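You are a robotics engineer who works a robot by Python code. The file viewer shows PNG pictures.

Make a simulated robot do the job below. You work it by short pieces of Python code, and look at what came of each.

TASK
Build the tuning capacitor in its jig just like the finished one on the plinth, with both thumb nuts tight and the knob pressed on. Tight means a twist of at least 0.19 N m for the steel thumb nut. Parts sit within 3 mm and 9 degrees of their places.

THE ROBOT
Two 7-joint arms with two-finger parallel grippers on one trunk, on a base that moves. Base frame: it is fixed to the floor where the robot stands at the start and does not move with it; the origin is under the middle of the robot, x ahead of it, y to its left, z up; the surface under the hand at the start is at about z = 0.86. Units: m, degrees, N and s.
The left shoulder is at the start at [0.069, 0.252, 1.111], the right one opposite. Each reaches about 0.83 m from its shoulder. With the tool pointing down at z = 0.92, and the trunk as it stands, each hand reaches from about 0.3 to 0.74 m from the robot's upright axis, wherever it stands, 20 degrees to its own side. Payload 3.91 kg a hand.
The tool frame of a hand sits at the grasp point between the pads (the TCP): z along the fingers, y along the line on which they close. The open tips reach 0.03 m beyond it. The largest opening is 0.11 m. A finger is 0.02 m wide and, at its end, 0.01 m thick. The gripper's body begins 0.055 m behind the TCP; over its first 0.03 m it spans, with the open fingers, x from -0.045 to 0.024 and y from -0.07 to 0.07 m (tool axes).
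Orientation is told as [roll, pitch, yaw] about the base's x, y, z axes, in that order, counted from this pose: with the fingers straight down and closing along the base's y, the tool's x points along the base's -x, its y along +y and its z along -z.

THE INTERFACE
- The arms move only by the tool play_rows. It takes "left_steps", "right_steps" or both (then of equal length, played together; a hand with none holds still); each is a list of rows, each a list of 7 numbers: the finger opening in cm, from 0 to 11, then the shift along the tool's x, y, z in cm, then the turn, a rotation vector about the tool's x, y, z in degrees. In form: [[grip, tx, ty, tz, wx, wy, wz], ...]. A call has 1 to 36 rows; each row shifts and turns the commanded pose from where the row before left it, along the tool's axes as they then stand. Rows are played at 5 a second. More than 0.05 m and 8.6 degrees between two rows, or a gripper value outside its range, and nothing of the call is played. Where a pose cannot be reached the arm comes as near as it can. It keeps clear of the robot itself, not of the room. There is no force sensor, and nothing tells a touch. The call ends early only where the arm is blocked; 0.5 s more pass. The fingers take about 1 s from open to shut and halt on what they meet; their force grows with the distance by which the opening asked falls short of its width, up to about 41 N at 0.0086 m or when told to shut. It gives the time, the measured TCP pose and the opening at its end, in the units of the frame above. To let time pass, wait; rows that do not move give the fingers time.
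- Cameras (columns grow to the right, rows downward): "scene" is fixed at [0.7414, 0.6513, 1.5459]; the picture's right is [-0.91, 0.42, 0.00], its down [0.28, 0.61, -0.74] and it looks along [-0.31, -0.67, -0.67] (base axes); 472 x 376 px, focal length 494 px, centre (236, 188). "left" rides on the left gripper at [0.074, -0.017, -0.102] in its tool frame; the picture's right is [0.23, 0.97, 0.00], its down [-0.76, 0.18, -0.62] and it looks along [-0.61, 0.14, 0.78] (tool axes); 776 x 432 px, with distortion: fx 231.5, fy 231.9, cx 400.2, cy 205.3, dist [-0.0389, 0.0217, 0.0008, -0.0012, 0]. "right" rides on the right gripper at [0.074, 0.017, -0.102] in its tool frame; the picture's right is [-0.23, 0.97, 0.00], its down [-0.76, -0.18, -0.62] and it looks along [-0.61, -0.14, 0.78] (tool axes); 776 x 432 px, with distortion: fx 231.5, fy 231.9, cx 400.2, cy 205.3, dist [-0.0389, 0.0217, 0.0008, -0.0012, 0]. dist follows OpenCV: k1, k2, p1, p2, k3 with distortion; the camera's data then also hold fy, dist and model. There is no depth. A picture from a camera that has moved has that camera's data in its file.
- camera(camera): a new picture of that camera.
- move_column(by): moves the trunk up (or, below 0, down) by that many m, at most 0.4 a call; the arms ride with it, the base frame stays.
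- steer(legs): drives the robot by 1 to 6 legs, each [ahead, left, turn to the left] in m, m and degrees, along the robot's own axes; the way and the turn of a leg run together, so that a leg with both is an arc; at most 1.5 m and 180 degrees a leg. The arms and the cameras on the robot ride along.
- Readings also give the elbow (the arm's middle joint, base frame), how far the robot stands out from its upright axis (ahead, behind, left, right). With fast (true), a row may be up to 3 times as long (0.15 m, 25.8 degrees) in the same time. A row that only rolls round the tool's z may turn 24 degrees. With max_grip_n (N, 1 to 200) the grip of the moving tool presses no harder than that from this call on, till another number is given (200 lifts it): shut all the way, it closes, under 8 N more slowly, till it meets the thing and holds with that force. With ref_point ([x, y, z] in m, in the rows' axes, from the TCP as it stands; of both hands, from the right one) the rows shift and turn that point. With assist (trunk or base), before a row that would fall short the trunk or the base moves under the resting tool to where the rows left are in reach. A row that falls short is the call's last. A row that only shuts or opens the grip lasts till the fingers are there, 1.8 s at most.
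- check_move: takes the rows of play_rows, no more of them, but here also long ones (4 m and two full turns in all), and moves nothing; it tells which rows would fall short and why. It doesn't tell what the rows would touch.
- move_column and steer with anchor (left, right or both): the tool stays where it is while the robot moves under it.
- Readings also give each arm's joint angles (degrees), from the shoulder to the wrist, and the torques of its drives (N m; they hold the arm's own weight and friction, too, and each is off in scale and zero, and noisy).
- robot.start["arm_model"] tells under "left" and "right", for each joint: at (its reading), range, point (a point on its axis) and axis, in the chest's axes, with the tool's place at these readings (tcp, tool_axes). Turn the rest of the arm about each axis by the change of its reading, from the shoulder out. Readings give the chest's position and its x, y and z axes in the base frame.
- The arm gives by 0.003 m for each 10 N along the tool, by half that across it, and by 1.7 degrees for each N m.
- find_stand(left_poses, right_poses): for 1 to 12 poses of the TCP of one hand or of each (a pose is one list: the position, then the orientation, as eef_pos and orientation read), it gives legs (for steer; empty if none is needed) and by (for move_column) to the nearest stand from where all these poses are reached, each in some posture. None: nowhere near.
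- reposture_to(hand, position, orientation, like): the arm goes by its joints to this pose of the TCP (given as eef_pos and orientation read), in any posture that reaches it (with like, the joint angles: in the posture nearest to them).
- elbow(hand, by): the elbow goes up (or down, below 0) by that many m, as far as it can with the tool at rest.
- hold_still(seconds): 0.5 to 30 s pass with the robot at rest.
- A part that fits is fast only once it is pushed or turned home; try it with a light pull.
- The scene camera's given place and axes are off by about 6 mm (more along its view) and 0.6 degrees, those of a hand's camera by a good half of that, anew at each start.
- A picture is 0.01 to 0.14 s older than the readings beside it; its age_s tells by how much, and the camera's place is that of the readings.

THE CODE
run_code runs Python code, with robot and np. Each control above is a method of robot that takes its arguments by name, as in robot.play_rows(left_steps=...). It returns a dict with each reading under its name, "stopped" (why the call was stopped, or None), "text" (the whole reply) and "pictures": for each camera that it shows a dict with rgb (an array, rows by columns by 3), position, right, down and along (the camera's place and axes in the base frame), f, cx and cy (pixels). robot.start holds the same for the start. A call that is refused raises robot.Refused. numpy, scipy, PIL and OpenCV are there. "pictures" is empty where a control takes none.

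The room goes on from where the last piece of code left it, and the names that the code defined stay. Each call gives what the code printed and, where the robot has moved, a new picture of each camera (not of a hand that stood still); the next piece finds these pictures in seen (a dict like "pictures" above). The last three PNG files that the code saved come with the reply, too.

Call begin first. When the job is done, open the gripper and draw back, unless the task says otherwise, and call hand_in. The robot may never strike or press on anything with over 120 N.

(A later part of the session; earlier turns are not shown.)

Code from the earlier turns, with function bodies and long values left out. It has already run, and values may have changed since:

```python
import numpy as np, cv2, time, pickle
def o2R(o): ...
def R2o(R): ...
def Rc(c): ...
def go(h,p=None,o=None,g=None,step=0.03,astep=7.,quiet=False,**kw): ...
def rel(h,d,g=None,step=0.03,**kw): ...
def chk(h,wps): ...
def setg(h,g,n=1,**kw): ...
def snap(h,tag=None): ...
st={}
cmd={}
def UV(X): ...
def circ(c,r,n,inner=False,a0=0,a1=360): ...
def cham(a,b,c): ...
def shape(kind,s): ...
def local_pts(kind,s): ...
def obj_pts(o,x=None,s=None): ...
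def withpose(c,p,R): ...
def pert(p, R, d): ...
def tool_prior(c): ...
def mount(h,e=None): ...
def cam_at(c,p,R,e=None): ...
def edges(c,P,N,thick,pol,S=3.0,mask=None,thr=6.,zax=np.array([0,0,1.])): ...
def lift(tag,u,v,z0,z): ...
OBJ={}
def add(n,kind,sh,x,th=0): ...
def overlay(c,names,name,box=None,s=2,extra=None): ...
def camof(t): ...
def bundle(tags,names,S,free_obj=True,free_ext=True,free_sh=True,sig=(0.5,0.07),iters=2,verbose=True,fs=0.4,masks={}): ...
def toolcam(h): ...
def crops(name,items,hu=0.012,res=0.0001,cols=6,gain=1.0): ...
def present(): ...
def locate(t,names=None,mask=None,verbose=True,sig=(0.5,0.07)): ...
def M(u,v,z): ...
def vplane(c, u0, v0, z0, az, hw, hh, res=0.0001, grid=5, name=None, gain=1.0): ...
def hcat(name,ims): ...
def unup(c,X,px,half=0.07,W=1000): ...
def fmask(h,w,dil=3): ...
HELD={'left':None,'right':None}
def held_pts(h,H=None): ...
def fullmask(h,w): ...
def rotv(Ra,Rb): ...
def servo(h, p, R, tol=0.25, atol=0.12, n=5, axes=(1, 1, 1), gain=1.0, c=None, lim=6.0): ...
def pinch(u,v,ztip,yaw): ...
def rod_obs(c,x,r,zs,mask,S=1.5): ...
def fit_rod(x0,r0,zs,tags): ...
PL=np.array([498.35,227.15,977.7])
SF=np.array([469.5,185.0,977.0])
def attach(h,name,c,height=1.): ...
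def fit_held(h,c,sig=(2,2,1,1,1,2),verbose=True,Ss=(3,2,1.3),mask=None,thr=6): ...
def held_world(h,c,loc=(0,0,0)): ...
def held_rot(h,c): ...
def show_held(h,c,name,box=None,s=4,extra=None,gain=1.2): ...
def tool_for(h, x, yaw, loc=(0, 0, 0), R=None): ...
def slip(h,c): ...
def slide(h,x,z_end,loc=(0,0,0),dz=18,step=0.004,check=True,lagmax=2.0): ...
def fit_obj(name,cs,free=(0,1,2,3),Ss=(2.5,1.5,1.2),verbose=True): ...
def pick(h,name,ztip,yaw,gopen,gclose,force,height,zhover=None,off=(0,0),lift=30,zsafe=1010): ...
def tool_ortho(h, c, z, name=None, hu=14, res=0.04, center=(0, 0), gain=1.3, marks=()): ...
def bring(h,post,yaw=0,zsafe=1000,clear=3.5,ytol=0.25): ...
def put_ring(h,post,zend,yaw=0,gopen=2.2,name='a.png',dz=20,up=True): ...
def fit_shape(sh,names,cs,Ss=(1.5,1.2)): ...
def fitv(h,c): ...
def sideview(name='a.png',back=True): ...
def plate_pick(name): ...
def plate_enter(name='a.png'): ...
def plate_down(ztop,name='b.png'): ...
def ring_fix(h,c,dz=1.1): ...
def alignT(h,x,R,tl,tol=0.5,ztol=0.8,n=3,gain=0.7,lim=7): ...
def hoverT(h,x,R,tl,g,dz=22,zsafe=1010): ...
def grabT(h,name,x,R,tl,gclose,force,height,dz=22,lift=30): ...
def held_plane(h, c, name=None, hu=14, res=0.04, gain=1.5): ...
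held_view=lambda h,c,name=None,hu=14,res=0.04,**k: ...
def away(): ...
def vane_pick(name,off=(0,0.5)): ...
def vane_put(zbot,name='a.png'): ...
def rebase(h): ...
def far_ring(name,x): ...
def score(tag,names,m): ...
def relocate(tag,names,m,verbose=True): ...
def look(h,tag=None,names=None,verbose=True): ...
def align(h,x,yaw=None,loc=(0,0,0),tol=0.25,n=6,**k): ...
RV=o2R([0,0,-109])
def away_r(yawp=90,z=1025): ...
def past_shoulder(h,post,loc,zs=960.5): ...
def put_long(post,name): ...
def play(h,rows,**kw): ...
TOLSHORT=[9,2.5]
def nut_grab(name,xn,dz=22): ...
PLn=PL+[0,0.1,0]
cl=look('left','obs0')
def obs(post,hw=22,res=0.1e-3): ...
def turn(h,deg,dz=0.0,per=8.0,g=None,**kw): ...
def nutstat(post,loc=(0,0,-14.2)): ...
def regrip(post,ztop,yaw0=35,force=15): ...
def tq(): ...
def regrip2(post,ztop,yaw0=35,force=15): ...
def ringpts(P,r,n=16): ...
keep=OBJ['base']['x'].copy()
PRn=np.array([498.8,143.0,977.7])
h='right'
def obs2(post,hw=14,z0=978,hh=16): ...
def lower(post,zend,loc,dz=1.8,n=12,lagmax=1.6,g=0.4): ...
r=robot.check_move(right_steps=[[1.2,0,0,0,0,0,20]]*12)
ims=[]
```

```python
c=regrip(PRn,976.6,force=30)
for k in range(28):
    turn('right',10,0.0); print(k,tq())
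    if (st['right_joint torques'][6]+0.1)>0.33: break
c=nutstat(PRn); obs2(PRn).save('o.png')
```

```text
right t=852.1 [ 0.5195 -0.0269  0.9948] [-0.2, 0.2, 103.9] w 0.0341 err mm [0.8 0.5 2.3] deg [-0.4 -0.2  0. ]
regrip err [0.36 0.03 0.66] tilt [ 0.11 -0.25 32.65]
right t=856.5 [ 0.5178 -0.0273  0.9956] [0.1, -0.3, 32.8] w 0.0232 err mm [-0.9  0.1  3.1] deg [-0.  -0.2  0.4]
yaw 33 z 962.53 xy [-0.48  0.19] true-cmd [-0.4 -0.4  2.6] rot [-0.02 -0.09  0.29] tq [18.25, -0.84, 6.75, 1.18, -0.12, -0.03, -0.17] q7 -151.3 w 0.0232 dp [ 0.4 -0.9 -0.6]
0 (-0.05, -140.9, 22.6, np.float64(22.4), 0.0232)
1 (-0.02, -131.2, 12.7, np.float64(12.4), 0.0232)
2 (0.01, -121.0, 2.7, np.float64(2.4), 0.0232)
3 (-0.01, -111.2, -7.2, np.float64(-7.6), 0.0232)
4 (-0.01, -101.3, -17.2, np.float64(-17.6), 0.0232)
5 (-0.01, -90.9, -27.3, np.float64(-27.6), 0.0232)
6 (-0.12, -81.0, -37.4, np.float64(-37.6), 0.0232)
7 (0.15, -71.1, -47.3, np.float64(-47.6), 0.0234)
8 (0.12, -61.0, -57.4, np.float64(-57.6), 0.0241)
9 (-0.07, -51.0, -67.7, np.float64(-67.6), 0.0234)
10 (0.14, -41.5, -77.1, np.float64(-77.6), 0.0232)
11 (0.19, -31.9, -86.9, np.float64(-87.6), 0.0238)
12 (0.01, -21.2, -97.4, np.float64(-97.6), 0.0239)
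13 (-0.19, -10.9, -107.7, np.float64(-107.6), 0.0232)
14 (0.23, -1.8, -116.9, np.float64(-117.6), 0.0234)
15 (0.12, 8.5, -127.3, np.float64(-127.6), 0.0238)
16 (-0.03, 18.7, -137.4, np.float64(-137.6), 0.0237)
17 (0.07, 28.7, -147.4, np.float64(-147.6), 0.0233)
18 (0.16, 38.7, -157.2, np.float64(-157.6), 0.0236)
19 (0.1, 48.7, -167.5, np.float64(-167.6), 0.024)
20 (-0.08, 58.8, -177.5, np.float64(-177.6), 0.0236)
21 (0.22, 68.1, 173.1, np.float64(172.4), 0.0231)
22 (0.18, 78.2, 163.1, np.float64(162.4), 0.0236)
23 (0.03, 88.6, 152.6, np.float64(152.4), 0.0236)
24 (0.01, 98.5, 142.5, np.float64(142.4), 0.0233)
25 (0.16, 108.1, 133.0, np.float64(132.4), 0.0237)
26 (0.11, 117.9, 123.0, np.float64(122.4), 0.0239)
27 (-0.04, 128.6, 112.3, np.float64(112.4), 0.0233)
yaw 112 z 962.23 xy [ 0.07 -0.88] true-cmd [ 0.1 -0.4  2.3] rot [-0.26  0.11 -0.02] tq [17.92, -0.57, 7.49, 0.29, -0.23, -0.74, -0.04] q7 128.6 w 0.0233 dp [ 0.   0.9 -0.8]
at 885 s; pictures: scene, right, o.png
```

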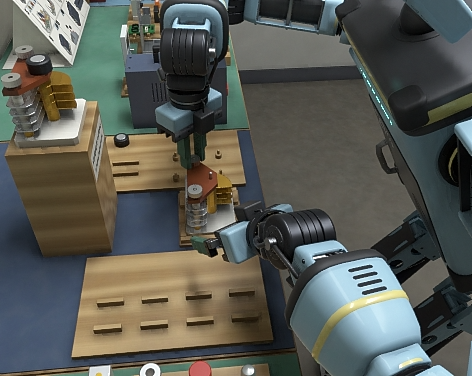

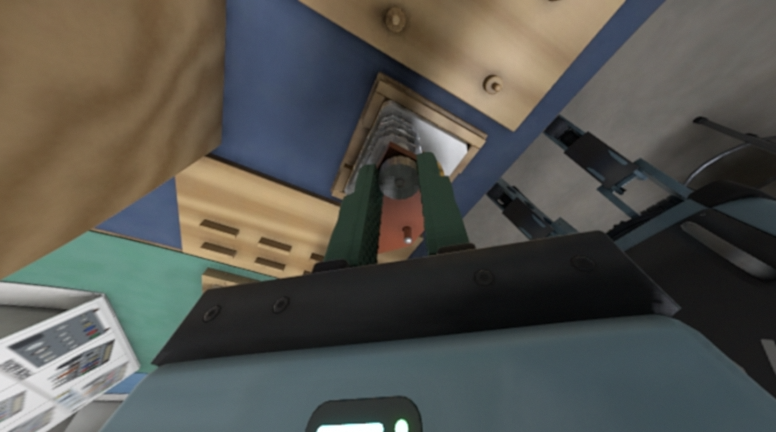

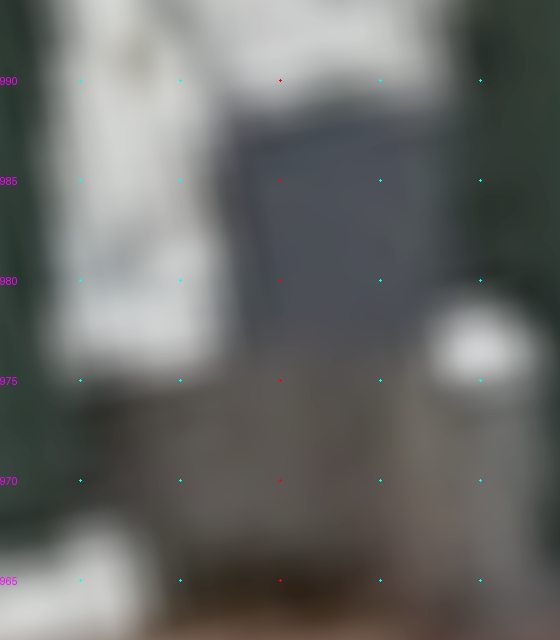

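```python
c=regrip2(PRn,976.4,yaw0=-7,force=36)
for k in range(24):
    turn('right',3,0.0); t=tq(); print(k,t[0],'lag %.1f'%((t[2]-t[3]+180)%360-180),t[4])
    if (st['right_joint torques'][6]+0.1)>0.55: break
c=nutstat(PRn)
```

```text
right t=885.4 [ 0.5197 -0.0268  0.9964] [-0.1, 0.0, 112.4] w 0.0336 err mm [1.  0.6 3.9] deg [-0.3 -0.1  0. ]
free cw baseline [-0.06, -0.09, -0.08]
regrip err [-0.4  -0.02  0.19] tilt [  0.2   -0.24 -21.64]
right t=890.9 [ 0.5183 -0.0273  0.9967] [0.2, -0.2, -21.8] w 0.024 err mm [-0.4  0.1  4.2] deg [-0.2 -0.2  0.1]
yaw -22 z 962.17 xy [0.38 0.25] true-cmd [-0.4 -0.6  2.7] rot [-0.21 -0.31  0.23] tq [18.03, -0.68, 6.93, 1.09, -0.03, -0.05, -0.11] q7 -96.7 w 0.024 dp [-0.2  0.2 -1.3]
0 0.07 lag 0.8 0.0239
1 0.02 lag 0.6 0.0239
2 -0.06 lag 0.3 0.0236
3 -0.07 lag 0.4 0.0234
4 -0.07 lag 0.4 0.0233
5 0.09 lag 0.7 0.0232
6 0.2 lag 0.7 0.0229
7 0.26 lag 0.9 0.0233
8 0.21 lag 0.9 0.0237
9 0.2 lag 0.8 0.0236
10 0.08 lag 0.6 0.0239
11 0.1 lag 0.3 0.024
12 0.08 lag 0.6 0.024
13 0.0 lag 0.2 0.0239
14 0.03 lag 0.4 0.0237
15 -0.1 lag 0.4 0.0236
16 -0.02 lag 0.2 0.0231
17 0.07 lag 0.5 0.0232
18 0.19 lag 0.8 0.0232
19 0.22 lag 1.0 0.0233
20 0.21 lag 0.9 0.0235
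21 0.18 lag 0.7 0.0237
22 0.13 lag 0.5 0.0237
23 0.11 lag 0.4 0.0238
yaw -93 z 963.66 xy [ 0.65 -0.48] true-cmd [-0.6 -0.7  4.2] rot [-0.25  0.05  0.65] tq [19.02, 0.17, 7.33, -0.2, -0.59, -0.38, 0.11] q7 -25.2 w 0.0238 dp [-0.6  0.2  0.4]
at 909 s; pictures: scene, right
```

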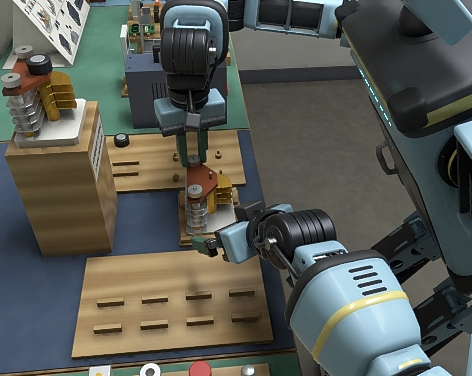

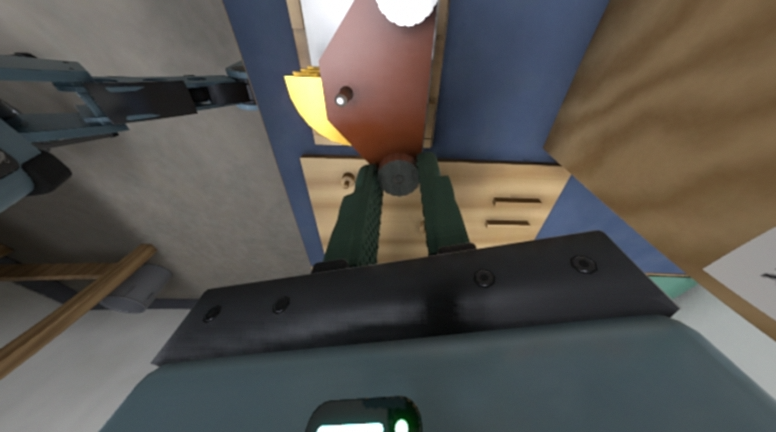

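```python
HELD[h]=None; setg(h,3.6); rebase(h)
rel(h,M(0,0,35),step=0.01,quiet=True)
R_=o2R([0,0,-19]); 
go(h,M(PLn[0],PLn[1]-0.75,976.6+19+35),-19,quiet=True)
c=alignT(h,[PLn[0],PLn[1],976.6+35],R_,[0,0.75,19.0],tol=0.7,ztol=1.2)
rel(h,M(0,0,-35),step=0.008,quiet=True)
c=regrip2(PLn,976.6,yaw0=-7,force=36)
for k in range(24):
    turn('right',3,0.0); t=tq(); print(k,t[0],'lag %.1f'%((t[2]-t[3]+180)%360-180),t[4])
    if (st['right_joint torques'][6]+0.1)>0.55: break
c=nutstat(PLn)
```

```text
right t=910.1 [ 0.52   -0.0281  0.9959] [-0.1, -0.1, -94.1] w 0.0357 err mm [ 1.3 -0.7  3.4] deg [-0.4  0.1 -0.2]
  alignT p569 err [-0.69  0.15 -0.24] ang [ 0.01  0.26 -0.11]
  alignT p570 err [ 0.28 -0.07 -0.17] ang [ 0.02  0.28 -0.09]
right t=917.8 [0.5456 0.053  0.995 ] [0.0, -0.2, -19.0] w 0.0339 err mm [ 1.1  0.8 -0.4] deg [-0.1 -0.2 -0. ]
free cw baseline [-0.12, -0.09, -0.1]
regrip err [-0.17  0.16  0.14] tilt [  0.19  -0.33 -18.58]
right t=921.7 [0.5452 0.053  0.9958] [0.1, -0.4, -18.7] w 0.0229 err mm [-0.1  0.4 -0.6] deg [-0.  -0.4  0.2]
yaw -19 z 962.33 xy [ 0.19 -0.33] true-cmd [-0.2 -1.2 -1. ] rot [-0.01 -0.41  0.32] tq [18.39, 0.1, 6.81, 0.75, -0.12, -0.15, -0.16] q7 -97.4 w 0.0229 dp [-0.3 -0.8 -0.5]
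0 0.21 lag 0.8 0.0229
1 0.32 lag 1.1 0.023
2 0.3 lag 0.9 0.0234
3 0.2 lag 0.8 0.0234
4 0.17 lag 1.0 0.0239
5 0.18 lag 0.6 0.0239
6 0.09 lag 0.3 0.0239
7 -0.03 lag 0.5 0.0239
8 0.03 lag 0.6 0.0236
9 -0.05 lag 0.2 0.0234
10 -0.16 lag 0.2 0.0231
11 0.04 lag 0.6 0.0231
12 0.2 lag 0.5 0.0231
13 0.32 lag 1.0 0.0234
14 0.25 lag 1.0 0.0234
15 0.16 lag 0.8 0.0235
16 0.16 lag 0.9 0.0239
17 0.15 lag 0.8 0.0239
18 0.15 lag 0.3 0.0239
19 0.0 lag 0.5 0.0239
20 0.02 lag 0.4 0.0235
21 -0.1 lag 0.2 0.0233
22 -0.12 lag 0.2 0.0234
23 0.05 lag 0.7 0.0231
yaw -90 z 962.68 xy [ 0.48 -0.13] true-cmd [-0.3 -0.4 -0.6] rot [0.   0.06 0.7 ] tq [18.75, 1.63, 7.08, -0.96, -0.54, -0.41, 0.05] q7 -26.0 w 0.0231 dp [-0.8  0.9 -0.7]
at 939 s; pictures: scene, right
```

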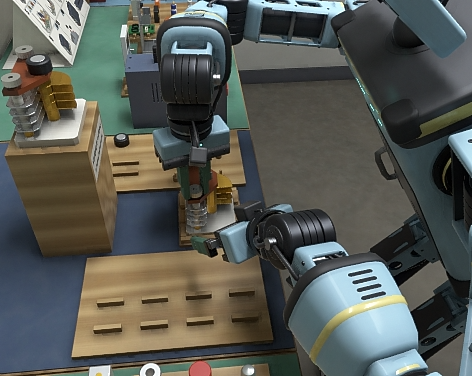

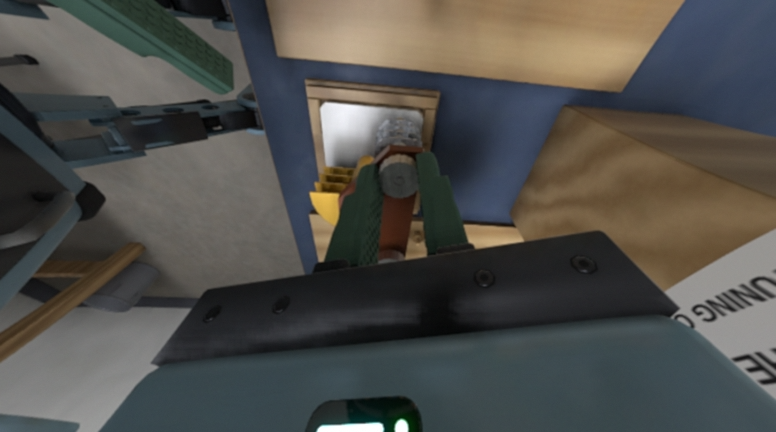

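```python
HELD[h]=None; setg(h,3.6); rebase(h)
rel(h,M(0,0,35),step=0.01,quiet=True)
cs=[]
nm=['lb','rb','K','base']
for (u,v,z,y) in [(470,175,1025,-109),(480,185,1025,-19),(470,195,1025,45),(462,185,1025,-199)]:
    go('right',M(u,v,z),y,g=7.0,quiet=True); cs.append(look('right',names=nm))
keep=OBJ['base']['x'].copy()
fit_obj('base',cs,free=(0,1,3)); print(OBJ['base']['x']-keep)
ims=[]
for c in cs:
    ims.append(vplane(c,*SF[:2],972,None,9,14,res=0.05e-3,gain=1.2))
    a_=M(*SF)-c['position']; a_[2]=0; a_/=np.linalg.norm(a_); print(UV(np.cross(a_,[0,0,1.])).round(2))
hcat('o.png',ims)
```

```text
right t=939.7 [0.5456 0.0522 0.9971] [0.1, 0.2, -90.7] w 0.0358 err mm [ 0.3 -0.4  0.7] deg [ 0.2 -0.1  0.2]
p577 tool UV [ 469.17  174.01 1025.12] o [   0.4     0.11 -109.22] true-cmd [-0.83 -0.99  0.12] dp [-0.31 -0.04  0.4  -0.01 -0.03  0.08] sd [0.22 0.17 0.24]
p578 tool UV [ 479.45  184.49 1024.31] o [ -0.19  -0.33 -19.01] true-cmd [-0.55 -0.51 -0.69] dp [ 0.69  0.14 -0.61 -0.02 -0.02  0.06] sd [0.16 0.14 0.1 ]
p579 tool UV [ 470.16  195.64 1023.84] o [-0.25  0.09 44.95] true-cmd [ 0.16  0.64 -1.16] dp [ 0.57  0.6  -0.36  0.   -0.05 -0.01] sd [0.22 0.19 0.23]
OFF [9.  6.3 0.7] [  0.2  -0.2 -98.9]
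time: 948.6
left_eef_pos: [0.5166, 0.1533, 0.9625]
left_orientation: [0.3, -51.9, -82.1]
left_grip_width: 0.1102
left_joint angles: [99.5, 67.9, -77.3, 141.0, 70.0, -41.4, 14.7]
left_joint torques: [11.34, 2.39, 5.92, 1.51, -0.06, 0.75, -0.03]
left_elbow: [0.4762, 0.6099, 1.0746]
right_eef_pos: [0.5061, 0.0308, 1.0257]
right_orientation: [-0.2, -0.1, 62.1]
right_grip_width: 0.0699
right_joint angles: [119.2, 9.8, -73.6, 98.3, -87.1, 106.2, -172.6]
right_joint torques: [17.94, -0.88, 6.49, 0.95, -0.04, -0.16, -0.04]
right_elbow: [0.3747, -0.2353, 1.1285]
right hand out of reach, approached as far as the arm can: row 3 (row 3: joint 7 at its end (1 is at the shoulder); short by 0.0 m and 3.0 degrees)
right joints allow a turn about the tool's z of: [360.0, 0.0]
trunk travel left (down, up): [-0.381, 0.133]
robot x, y, heading: [0.0908, 0.1651, -19.7]
stands out: [0.495, 0.298, 0.614, 0.341]
chest position: [0.1371, 0.146, 1.1251]
chest axes: [[0.8276, -0.294, -0.4781], [0.3348, 0.9423, 0.0], [0.4505, -0.16, 0.8783]]
Traceback (most recent call last):
  File "code111", line 7, in <module>
    go('right',M(u,v,z),y,g=7.0,quiet=True); cs.append(look('right',names=nm))
    ~~^^^^^^^^^^^^^^^^^^^^^^^^^^^^^^^^^^^^^
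  File "code70", line 6, in play
    print('OFF',e.round(1),a.round(1)); print(r['text']); sync(h); raise RuntimeError('short')
                                                                   ^^^^^^^^^^^^^^^^^^^^^^^^^^^
RuntimeError: short
at 949 s; pictures: scene, right
```

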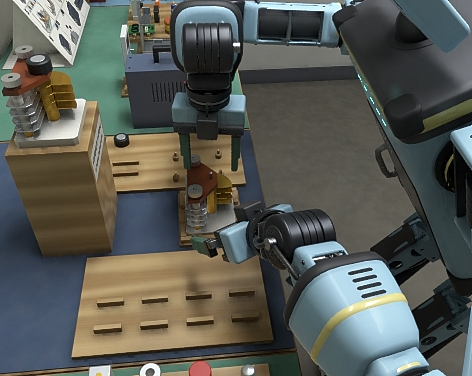

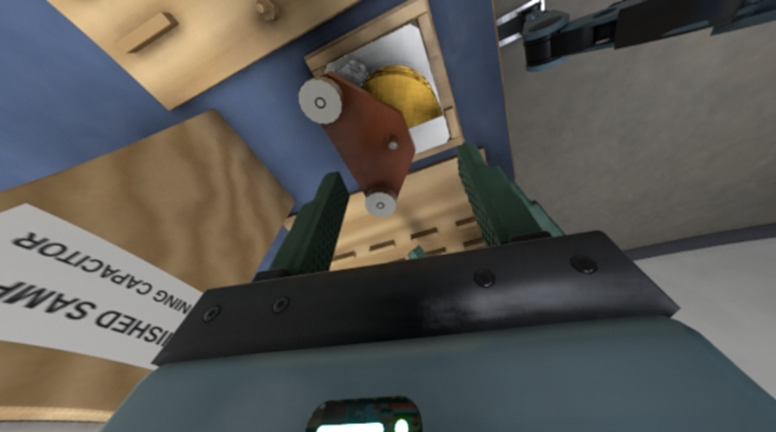

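```python
cs.append(look('right',names=nm))
keep=OBJ['base']['x'].copy()
fit_obj('base',cs,free=(0,1,3)); print(OBJ['base']['x']-keep)
ims=[]
for c in cs:
    ims.append(vplane(c,*SF[:2],972,None,9,14,res=0.05e-3,gain=1.2))
    a_=M(*SF)-c['position']; a_[2]=0; a_/=np.linalg.norm(a_); print(UV(np.cross(a_,[0,0,1.])).round(2))
hcat('o.png',ims)
```

```text
p580 tool UV [ 468.63  194.   1024.63] o [-0.26 -0.06 62.14] true-cmd [ 0.13  0.11 -1.07] dp [ 0.44  0.1  -0.54  0.02 -0.01  0.02] sd [0.18 0.17 0.23]
base fit [473.23 184.71 882.64  -0.26] moved [ 0.03 -0.03  0.   -0.1 ] n 118 med 0.12
[ 0.0304 -0.0266  0.     -0.1026]
[-0.96  0.29  0.  ]
[-0.29 -0.96  0.  ]
[ 0.68 -0.73  0.  ]
[ 0.89 -0.47  0.  ]
at 949 s; pictures: o.png
```

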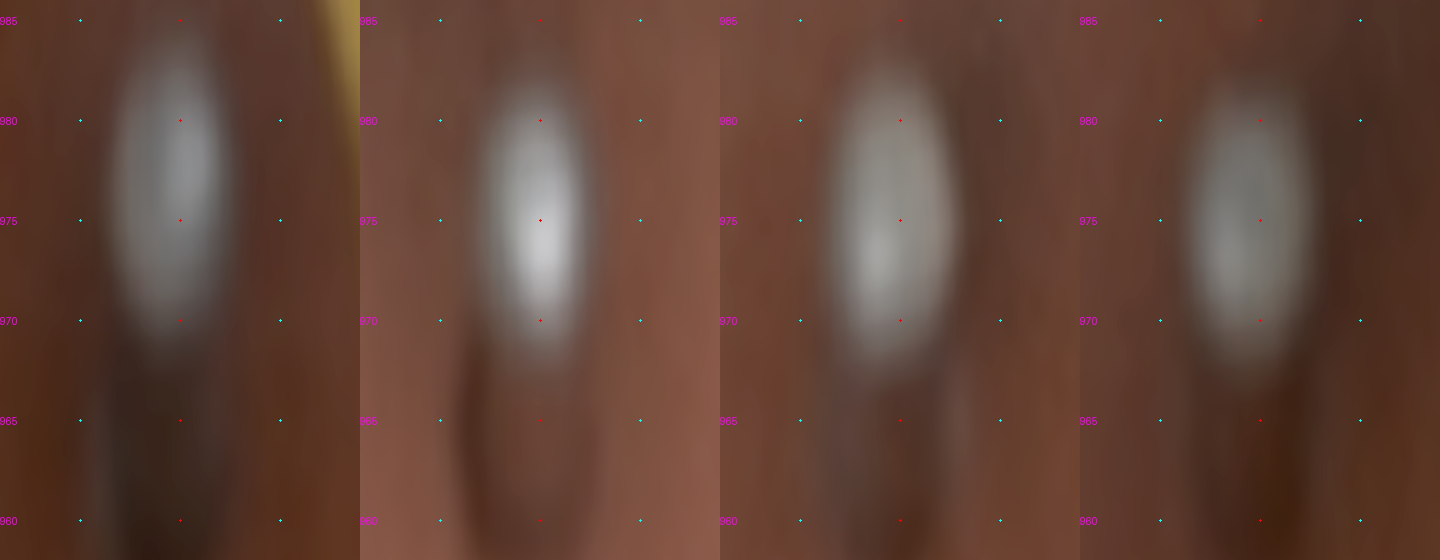

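```python
SFn=np.array([469.5,185.15,977.0])
rebase(h)
go(h,M(480,170,1070),-19,g=4.6,quiet=True)
go(h,M(520,60,1070),-109,quiet=True)
go(h,M(600,-40,1070),RV,quiet=True)
c1=look(h)
xk=OBJ['K']['x'][:3].copy(); TLK=[0,0.75,15.0]
print(chk(h,[(M(xk[0],xk[1],xk[2]+15),RV)]))
c=hoverT(h,xk,RV,TLK,4.6,dz=24,zsafe=1040)
keepK=OBJ['K']['x'].copy()
fit_obj('K',[c],free=(0,1))
overlay(c,['K'],'o.png',box=(320,100,480,230),s=7,extra=np.vstack([ringpts([*OBJ['K']['x'][:2],887.3],16.25,24),ringpts([*OBJ['K']['x'][:2],870.3],16.25,24)]))
```

```text
p582 tool UV [ 598.76  -42.01 1071.98] o [  -0.23   -0.23 -109.08] true-cmd [-1.24 -2.01  1.98] dp [-0.67 -0.44 -0.61 -0.04  0.05  0.07] sd [0.23 0.25 0.2 ]
every row is in reach
{'stopped': None, 'text': 'every row is in reach', 'every row is in reach': '', 'pictures': {}}
  alignT p583 err [ 1.87  1.7  -0.66] ang [ 0.19 -0.23  0.03]
  alignT p584 err [-0.    0.65 -0.02] ang [ 0.16 -0.21  0.02]
K fit [657.6  -61.33 888.32   0.38] moved [-0.21 -0.27  0.    0.  ] n 18 med 0.22
at 960 s; pictures: scene, right, o.png
```

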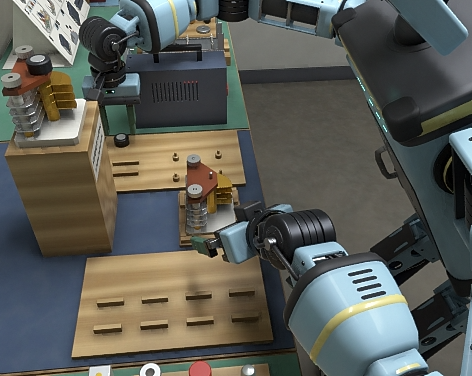

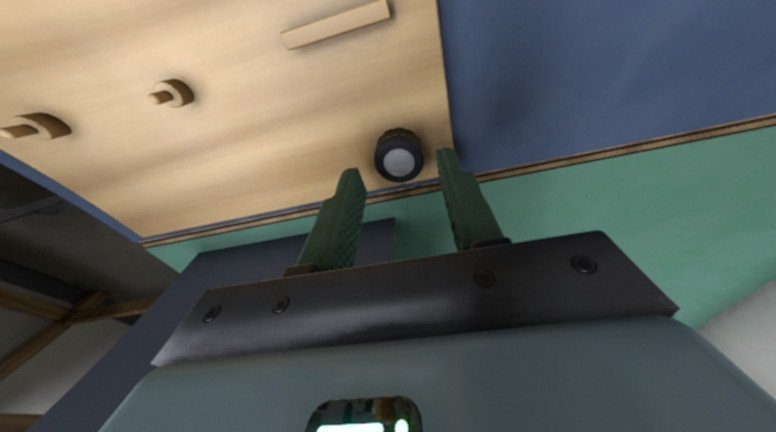

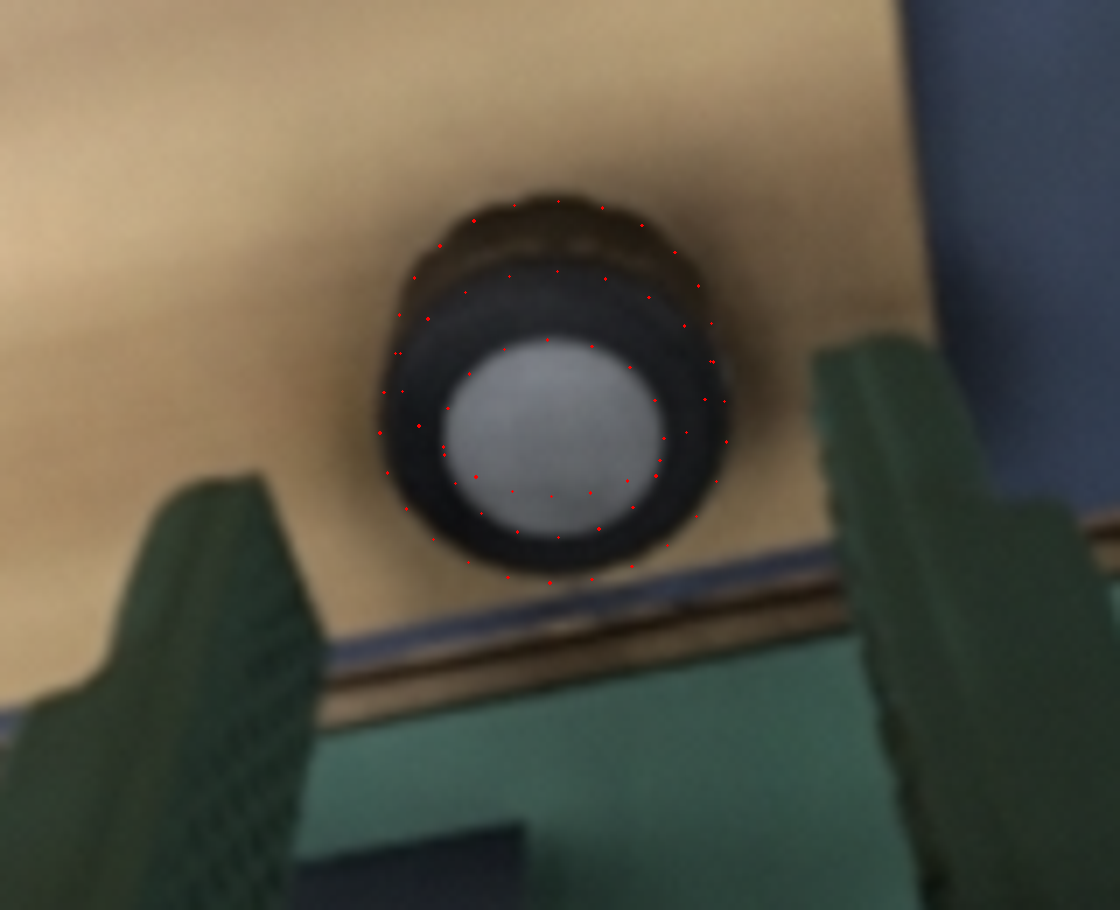

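```python
xk=np.array([657.7,-61.25,888.3]); TLK=[0,0.75,14.2]
rel(h,M(0,0,-24.5),step=0.005,quiet=True)
for i in range(10):
    c=look(h,verbose=False); pt,Rt=c['tool']; e=xk-UV(pt+Rt@np.array(TLK)/1000)*1000; print('  ',c['tag'],e.round(2))
    assert np.abs(e).max()<5
    if abs(e[1])<0.3 and abs(e[0])<0.9 and abs(e[2])<0.8: break
    rel(h,M(*(e*0.6)),quiet=True)
setg(h,2.0,max_grip_n=25)
c=look(h,names=[n for n in present() if n!='K']); OBJ['K']['x'][:3]=xk; attach(h,'K',c,18.0); print('attached',HELD[h]['t'].round(2))
rel(h,M(0,0,30),step=0.006,quiet=True); c=look(h); HELD[h]['t'][1]=0.75
held_view('right',c,'o.png',20,0.05);
```

```text
p585 [-0.05  0.7  -1.06]
   p586 [ 0.12 -0.05  0.29]
right t=962.4 [ 0.6022 -0.2719  0.9048] [-0.1, -0.2, -109.2] w 0.0324 err mm [-0.9 -1.4  3.1] deg [-0.2  0.2 -0.2]
p587 tool UV [657.36 -61.96 902.77] o [  -0.1    -0.23 -109.08] true-cmd [-0.97 -2.51  1.04] dp [-1.04 -0.38 -0.8  -0.03 -0.05  0.05] sd [0.12 0.2  0.25]
attached [ 0.77  0.36 14.46]
p588 tool UV [656.51 -62.25 931.93] o [  -0.08   -0.16 -109.11] true-cmd [-1.83 -2.81  0.21] dp [-0.8  -0.44 -0.52 -0.04 -0.04  0.02] sd [0.14 0.21 0.25]
at 964 s; pictures: scene, right, o.png
```

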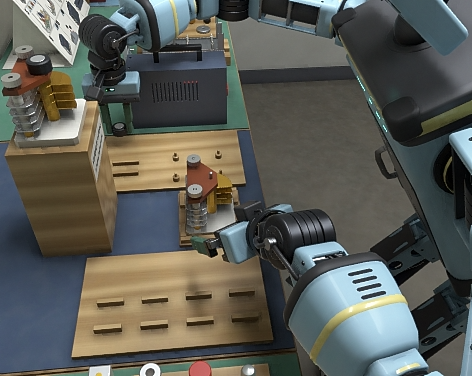

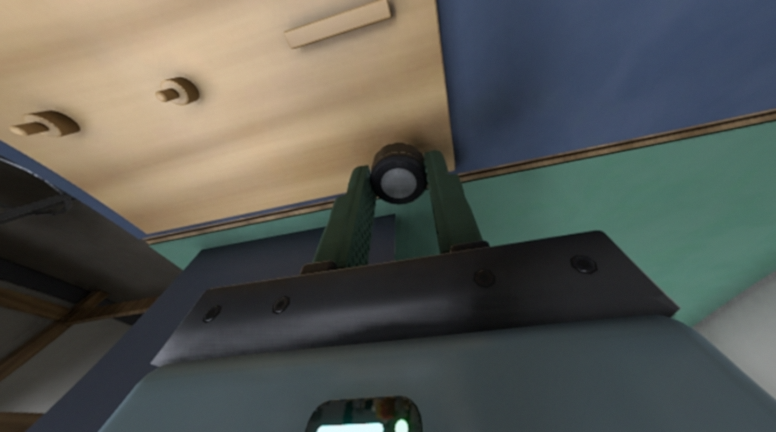

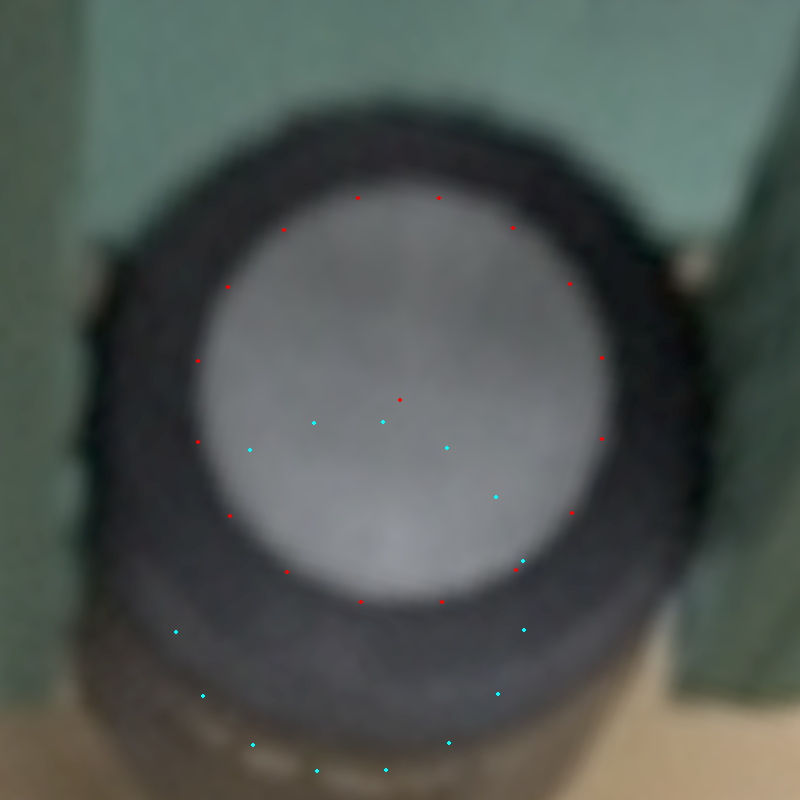

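```python
HELD[h]['t']=np.array([0.4,0.7,14.2]); loc=(0,0,-18.0)
away_r()
p,R=tool_for(h,[PL[0],PL[1],986],90,loc); go(h,p,R,quiet=True)
c=look(h); w=held_world(h,c,loc); print(w,(w-PL), R2o(c['tool'][1]))
cc=snap('left','tmp'); cc=withpose(cc,cl['position'],Rc(cl))
im1=vplane(cc,*PL[:2],985,None,24,22,res=0.06e-3,gain=1.4)
p,R=tool_for(h,[PL[0],PL[1],986],90-30,loc); go(h,p,R,quiet=True)
c=look(h); w=held_world(h,c,loc); print(w,(w-PL), R2o(c['tool'][1]))
cc=snap('left','tmp'); cc=withpose(cc,cl['position'],Rc(cl))
im2=vplane(cc,*PL[:2],985,None,24,22,res=0.06e-3,gain=1.4)
hcat('o.png',[im1,im2])
```

```text
p590 tool UV [ 498.08  227.15 1018.85] o [ -0.08  -0.29 -19.66] true-cmd [-0.6   0.67  0.65] dp [ 0.39 -0.27 -1.51  0.11 -0.03  0.09] sd [0.14 0.21 0.11]
[497.7813 227.8376 986.6513] [-0.5687  0.6876  8.9513] [ -0.0759  -0.2927 -19.6564]
p591 tool UV [ 497.01  225.44 1019.  ] o [ -0.07  -0.36 -49.45] true-cmd [-1.29 -0.96  0.79] dp [-0.1  -0.14 -0.68 -0.05  0.06  0.19] sd [0.15 0.14 0.12]
[497.1333 226.1684 986.7939] [-1.2167 -0.9816  9.0939] [ -0.0711  -0.3645 -49.4539]
at 972 s; pictures: scene, right, o.png
```

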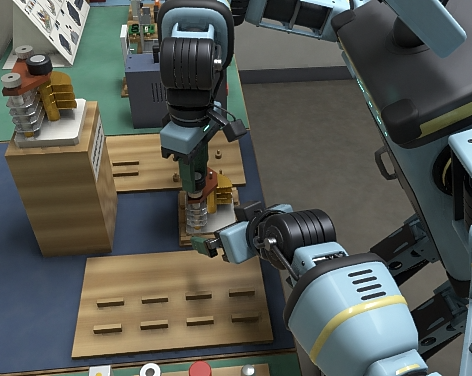

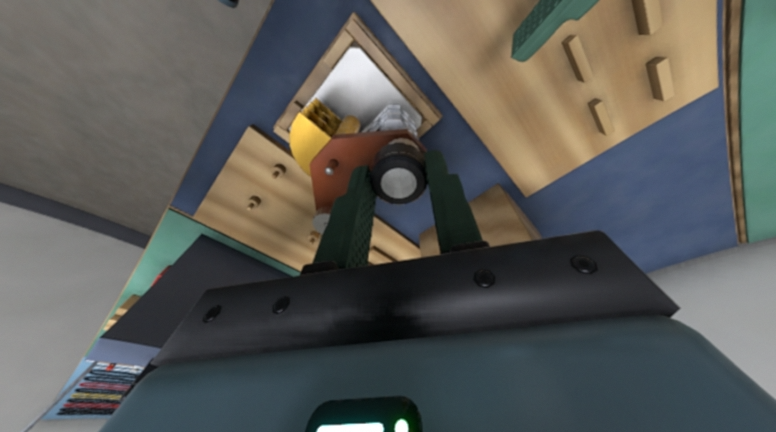

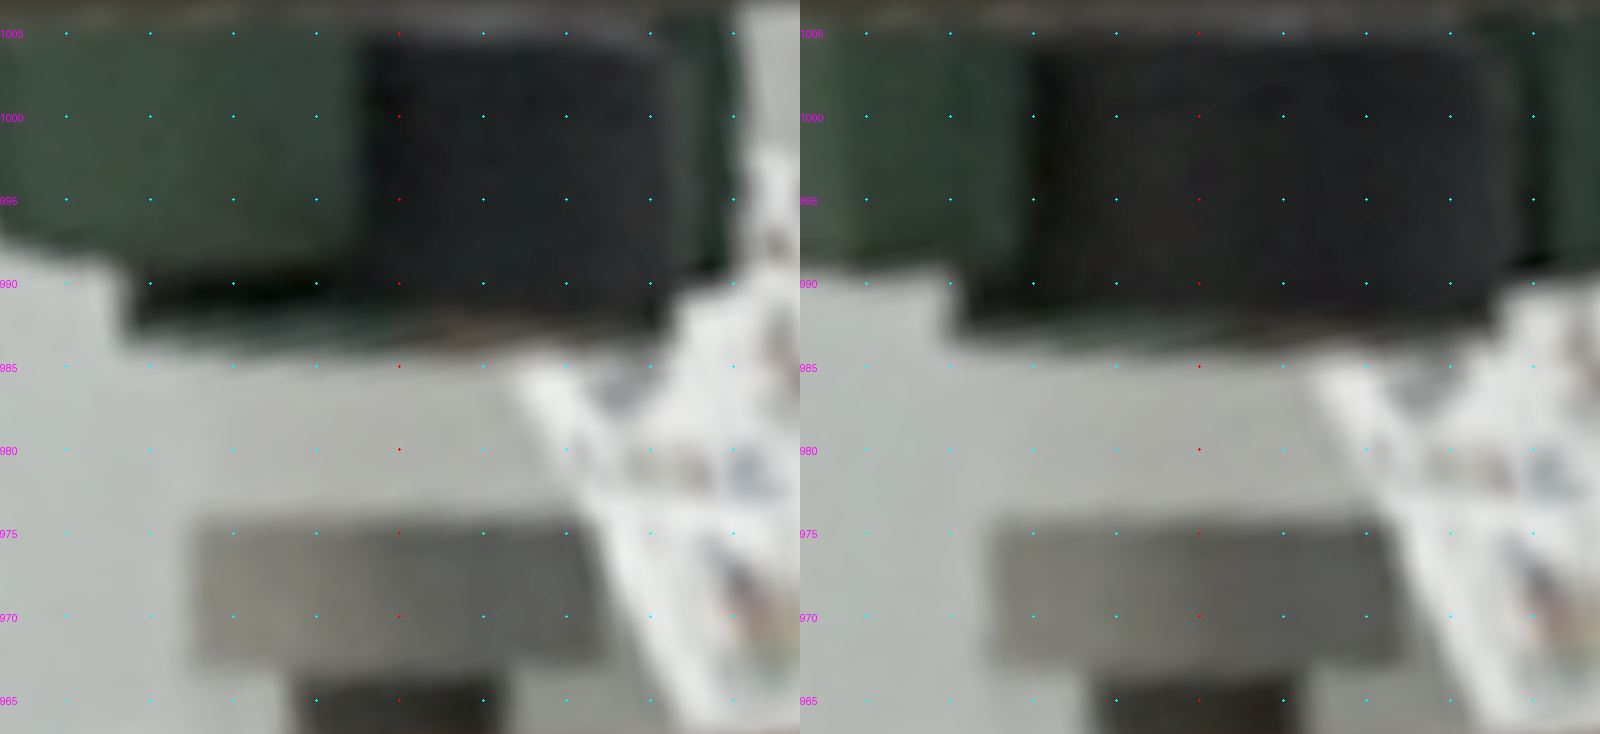

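```python
p,R=tool_for(h,[SFn[0],SFn[1],988],90,loc); go(h,p,R,quiet=True)
p,R=tool_for(h,[SFn[0],SFn[1],982],90,loc); go(h,p,R,step=0.005,quiet=True)
c=align(h,[SFn[0],SFn[1],980.5],90,loc,tol=0.3,ytol=1)
print(held_world(h,c,loc))
obs2(SFn,hw=22,z0=975,hh=18).save('o.png')
vplane(c,*SFn[:2],972,None,20,20,res=0.05e-3,gain=1.3,name='o2.png');
```

```text
align p592 err [ 1.23  1.21 -2.1 ] ang [ 0.29 -0.09  0.01]
  align p593 err [ 0.02  0.39 -0.9 ] ang [ 0.28 -0.05  0.07]
  align p594 err [0.06 0.4  0.26] ang [ 0.24 -0.07  0.04]
  align p595 err [-0.01 -0.56 -0.63] ang [ 0.25 -0.08  0.04]
  align p596 err [-0.54  0.07 -0.11] ang [ 0.25 -0.08  0.  ]
[470.0411 185.0819 980.6071]
at 977 s; pictures: scene, right, o.png, o2.png
```

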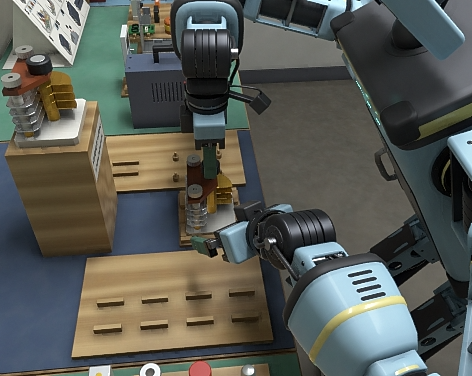

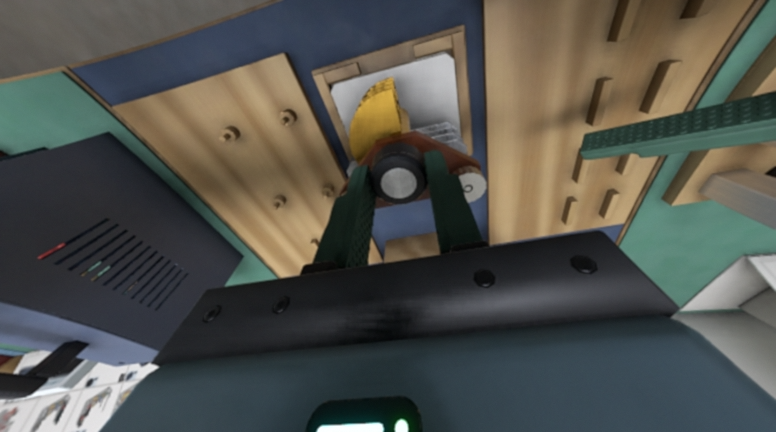

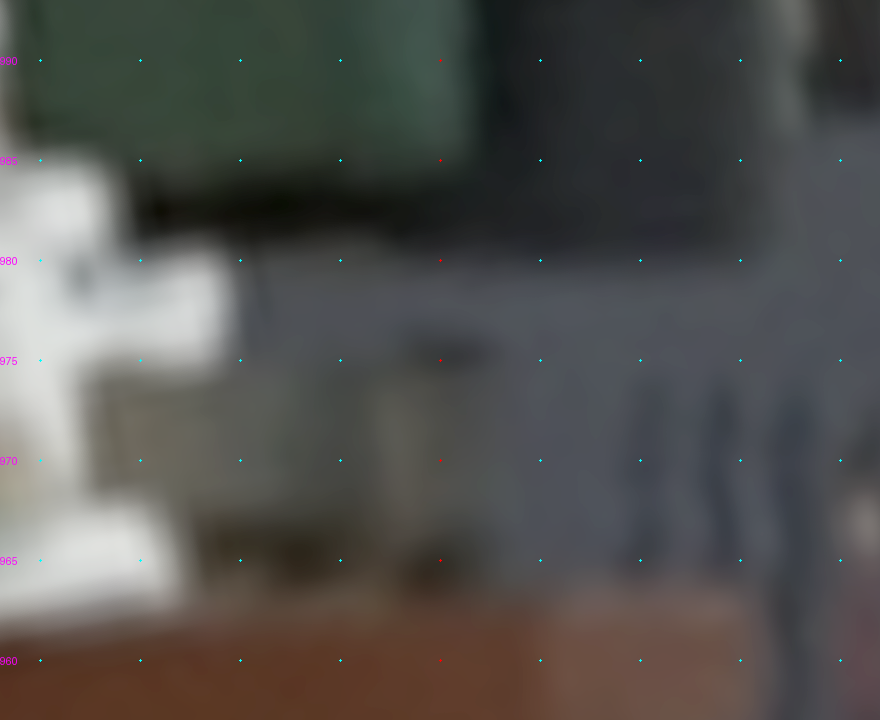

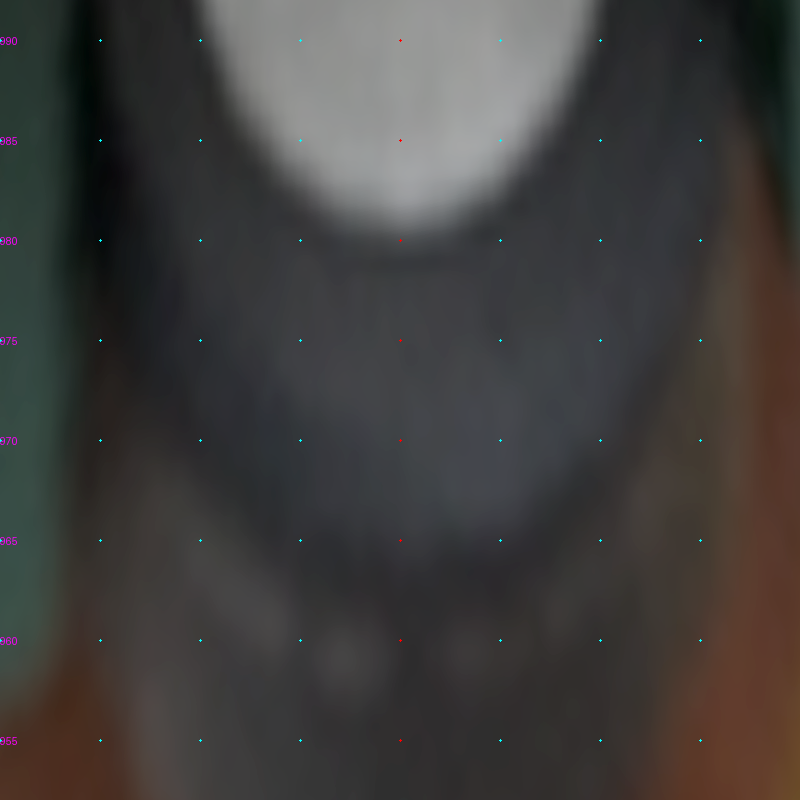

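```python
c=lower(SFn,964.0,loc,dz=1.5,n=14,lagmax=2.0)
obs2(SFn,hw=22,z0=975,hh=18).save('o.png')
held_view('right',c,'o2.png',20,0.05);
```

```text
p597 z 979.64 xy [0.58 0.06] true-cmd [-0.1 -0.8  1.5] tq [16.87, 0.85, 6.75, -0.14, -0.12, -0.21, -0.1]
p598 z 977.84 xy [-0.56  0.21] true-cmd [-1.1 -0.7  1.2] tq [16.95, 0.99, 6.81, -0.25, -0.09, -0.15, -0.1]
p599 z 976.22 xy [ 0.1  -0.49] true-cmd [-0.6 -1.3  1.1] tq [17.08, -0.17, 6.77, -0.24, -0.13, -0.18, -0.09]
p600 z 974.65 xy [ 0.03 -0.25] true-cmd [-0.6 -1.2  1. ] tq [16.86, 0.85, 6.94, -0.01, -0.08, -0.16, -0.1]
p601 z 973.07 xy [ 0.21 -0.26] true-cmd [-0.4 -1.3  0.9] tq [16.71, 0.39, 6.87, -0.51, -0.05, -0.16, -0.12]
p602 z 970.80 xy [ 0.19 -0.27] true-cmd [-0.4 -1.5  0.2] tq [17.01, 0.92, 6.97, -0.23, -0.08, -0.17, -0.1]
p603 z 969.92 xy [0.51 0.14] true-cmd [ 0.  -1.1  0.8] tq [17.04, -0.06, 6.72, -0.35, -0.04, -0.35, -0.1]
p604 z 967.92 xy [ 0.17 -0.11] true-cmd [-0.2 -1.4  0.3] tq [16.37, -0.21, 6.85, 0.43, 0.33, -0.46, -0.08]
p605 z 966.73 xy [ 0.29 -0.1 ] true-cmd [ 0.1 -1.4  0.6] tq [16.32, 0.71, 6.98, -0.34, 0.16, -0.32, -0.12]
p606 z 964.71 xy [ 0.27 -0.07] true-cmd [ 0.2 -1.4  0.1] tq [16.84, 0.99, 6.74, 0.05, -0.03, -0.24, -0.13]
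p607 z 964.79 xy [ 0.39 -0.15] true-cmd [ 0.3 -1.6  1.7] tq [16.02, -0.24, 6.27, 0.83, 0.44, -0.31, -0.08]
p608 z 965.12 xy [ 0.31 -0.13] true-cmd [ 0.4 -1.6  3.5] tq [13.69, -0.22, 4.73, 0.73, 0.36, -0.33, -0.16]
contact
at 985 s; pictures: scene, right, o.png, o2.png
```

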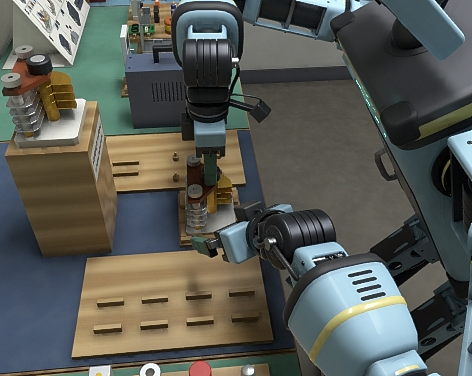

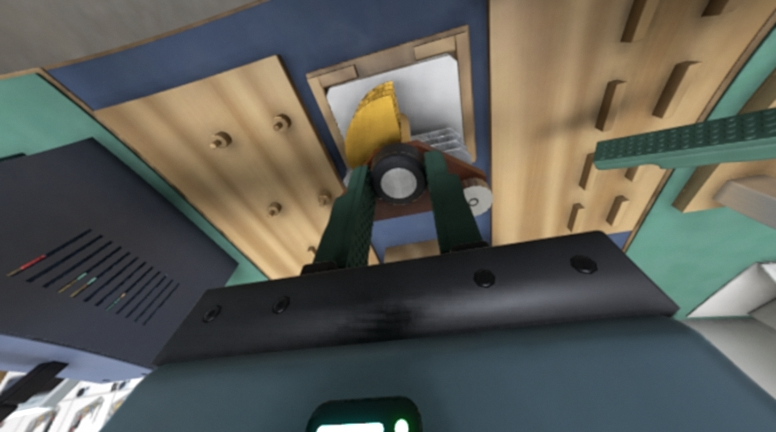

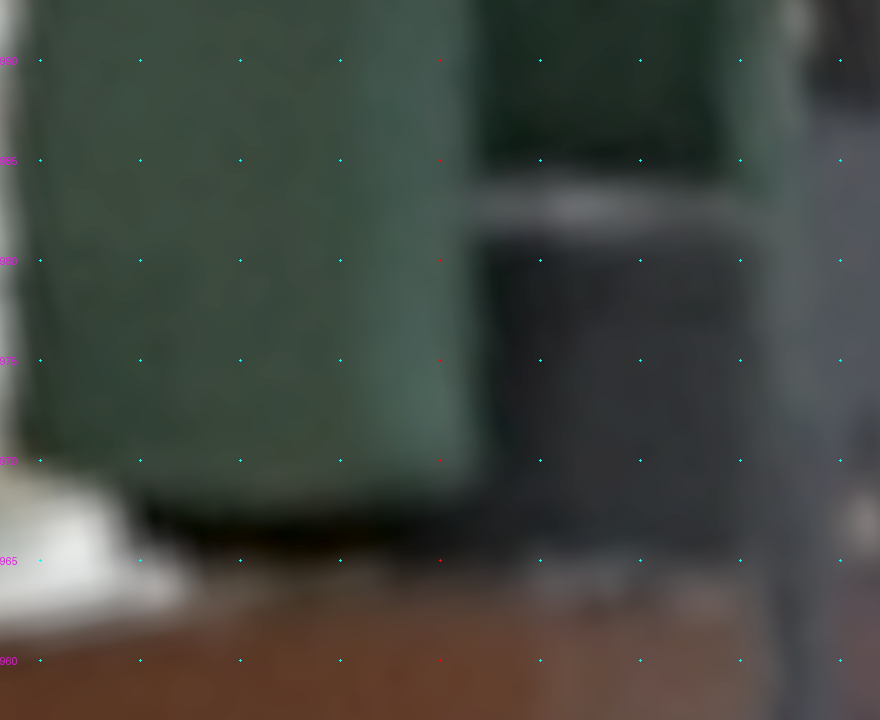

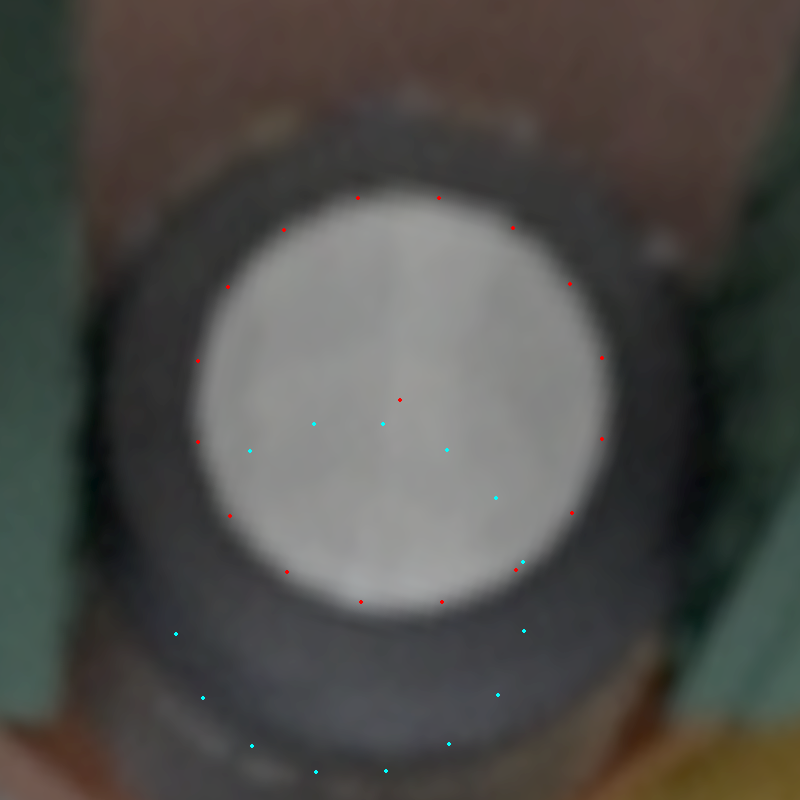

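```python
setg(h,2.0,max_grip_n=40)
TOLSHORT[0]=16
ims=[]
def kobs(): 
    cc=snap('left','tmp'); cc=withpose(cc,cl['position'],Rc(cl)); return vplane(cc,*SFn[:2],973,None,20,16,res=0.1e-3,gain=1.6)
for i in range(5):
    rel(h,M(0,0,-1.7),step=0.002,quiet=True)
    c=look(h,verbose=False); w=held_world(h,c,loc); tc=UV(c['tool'][0]-cmd[h][0])*1000
    print(c['tag'],'z %.2f'%w[2],'xy',(w[:2]-SFn[:2]).round(2),'true-cmd',tc.round(1),'tq',st['right_joint torques'],'w',st['right_grip_width'])
    ims.append(kobs())
    if w[2]<962.3: break
hcat('o.png',ims)
held_view('right',c,'o2.png',20,0.05);
```

```text
right t=985.7 [0.5036 0.0209 0.9988] [-0.2, -0.5, -19.6] w 0.0321 err mm [-1.  -2.1  5. ] deg [-0.2 -0.2 -0.1]
p609 z 965.21 xy [ 0.37 -0.12] true-cmd [ 0.4 -1.7  5.3] tq [12.14, -0.85, 3.41, 1.06, 0.33, -0.37, -0.1] w 0.0321
p610 z 965.26 xy [ 0.42 -0.11] true-cmd [ 0.4 -1.7  7. ] tq [11.28, -1.04, 2.73, 1.4, 0.3, -0.47, -0.1] w 0.0321
p611 z 965.26 xy [ 0.37 -0.1 ] true-cmd [ 0.3 -1.7  8.7] tq [9.84, -1.55, 1.61, 1.31, 0.29, -0.48, -0.12] w 0.0321
p612 z 965.17 xy [ 0.47 -0.12] true-cmd [ 0.4 -1.7 10.3] tq [8.17, -1.74, 0.29, 1.79, 0.33, -0.68, -0.08] w 0.0321
p613 z 965.20 xy [ 0.46 -0.1 ] true-cmd [ 0.3 -1.7 12.1] tq [7.24, -1.66, -0.29, 1.92, 0.34, -0.7, -0.17] w 0.0321
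at 989 s; pictures: scene, o.png, o2.png
```

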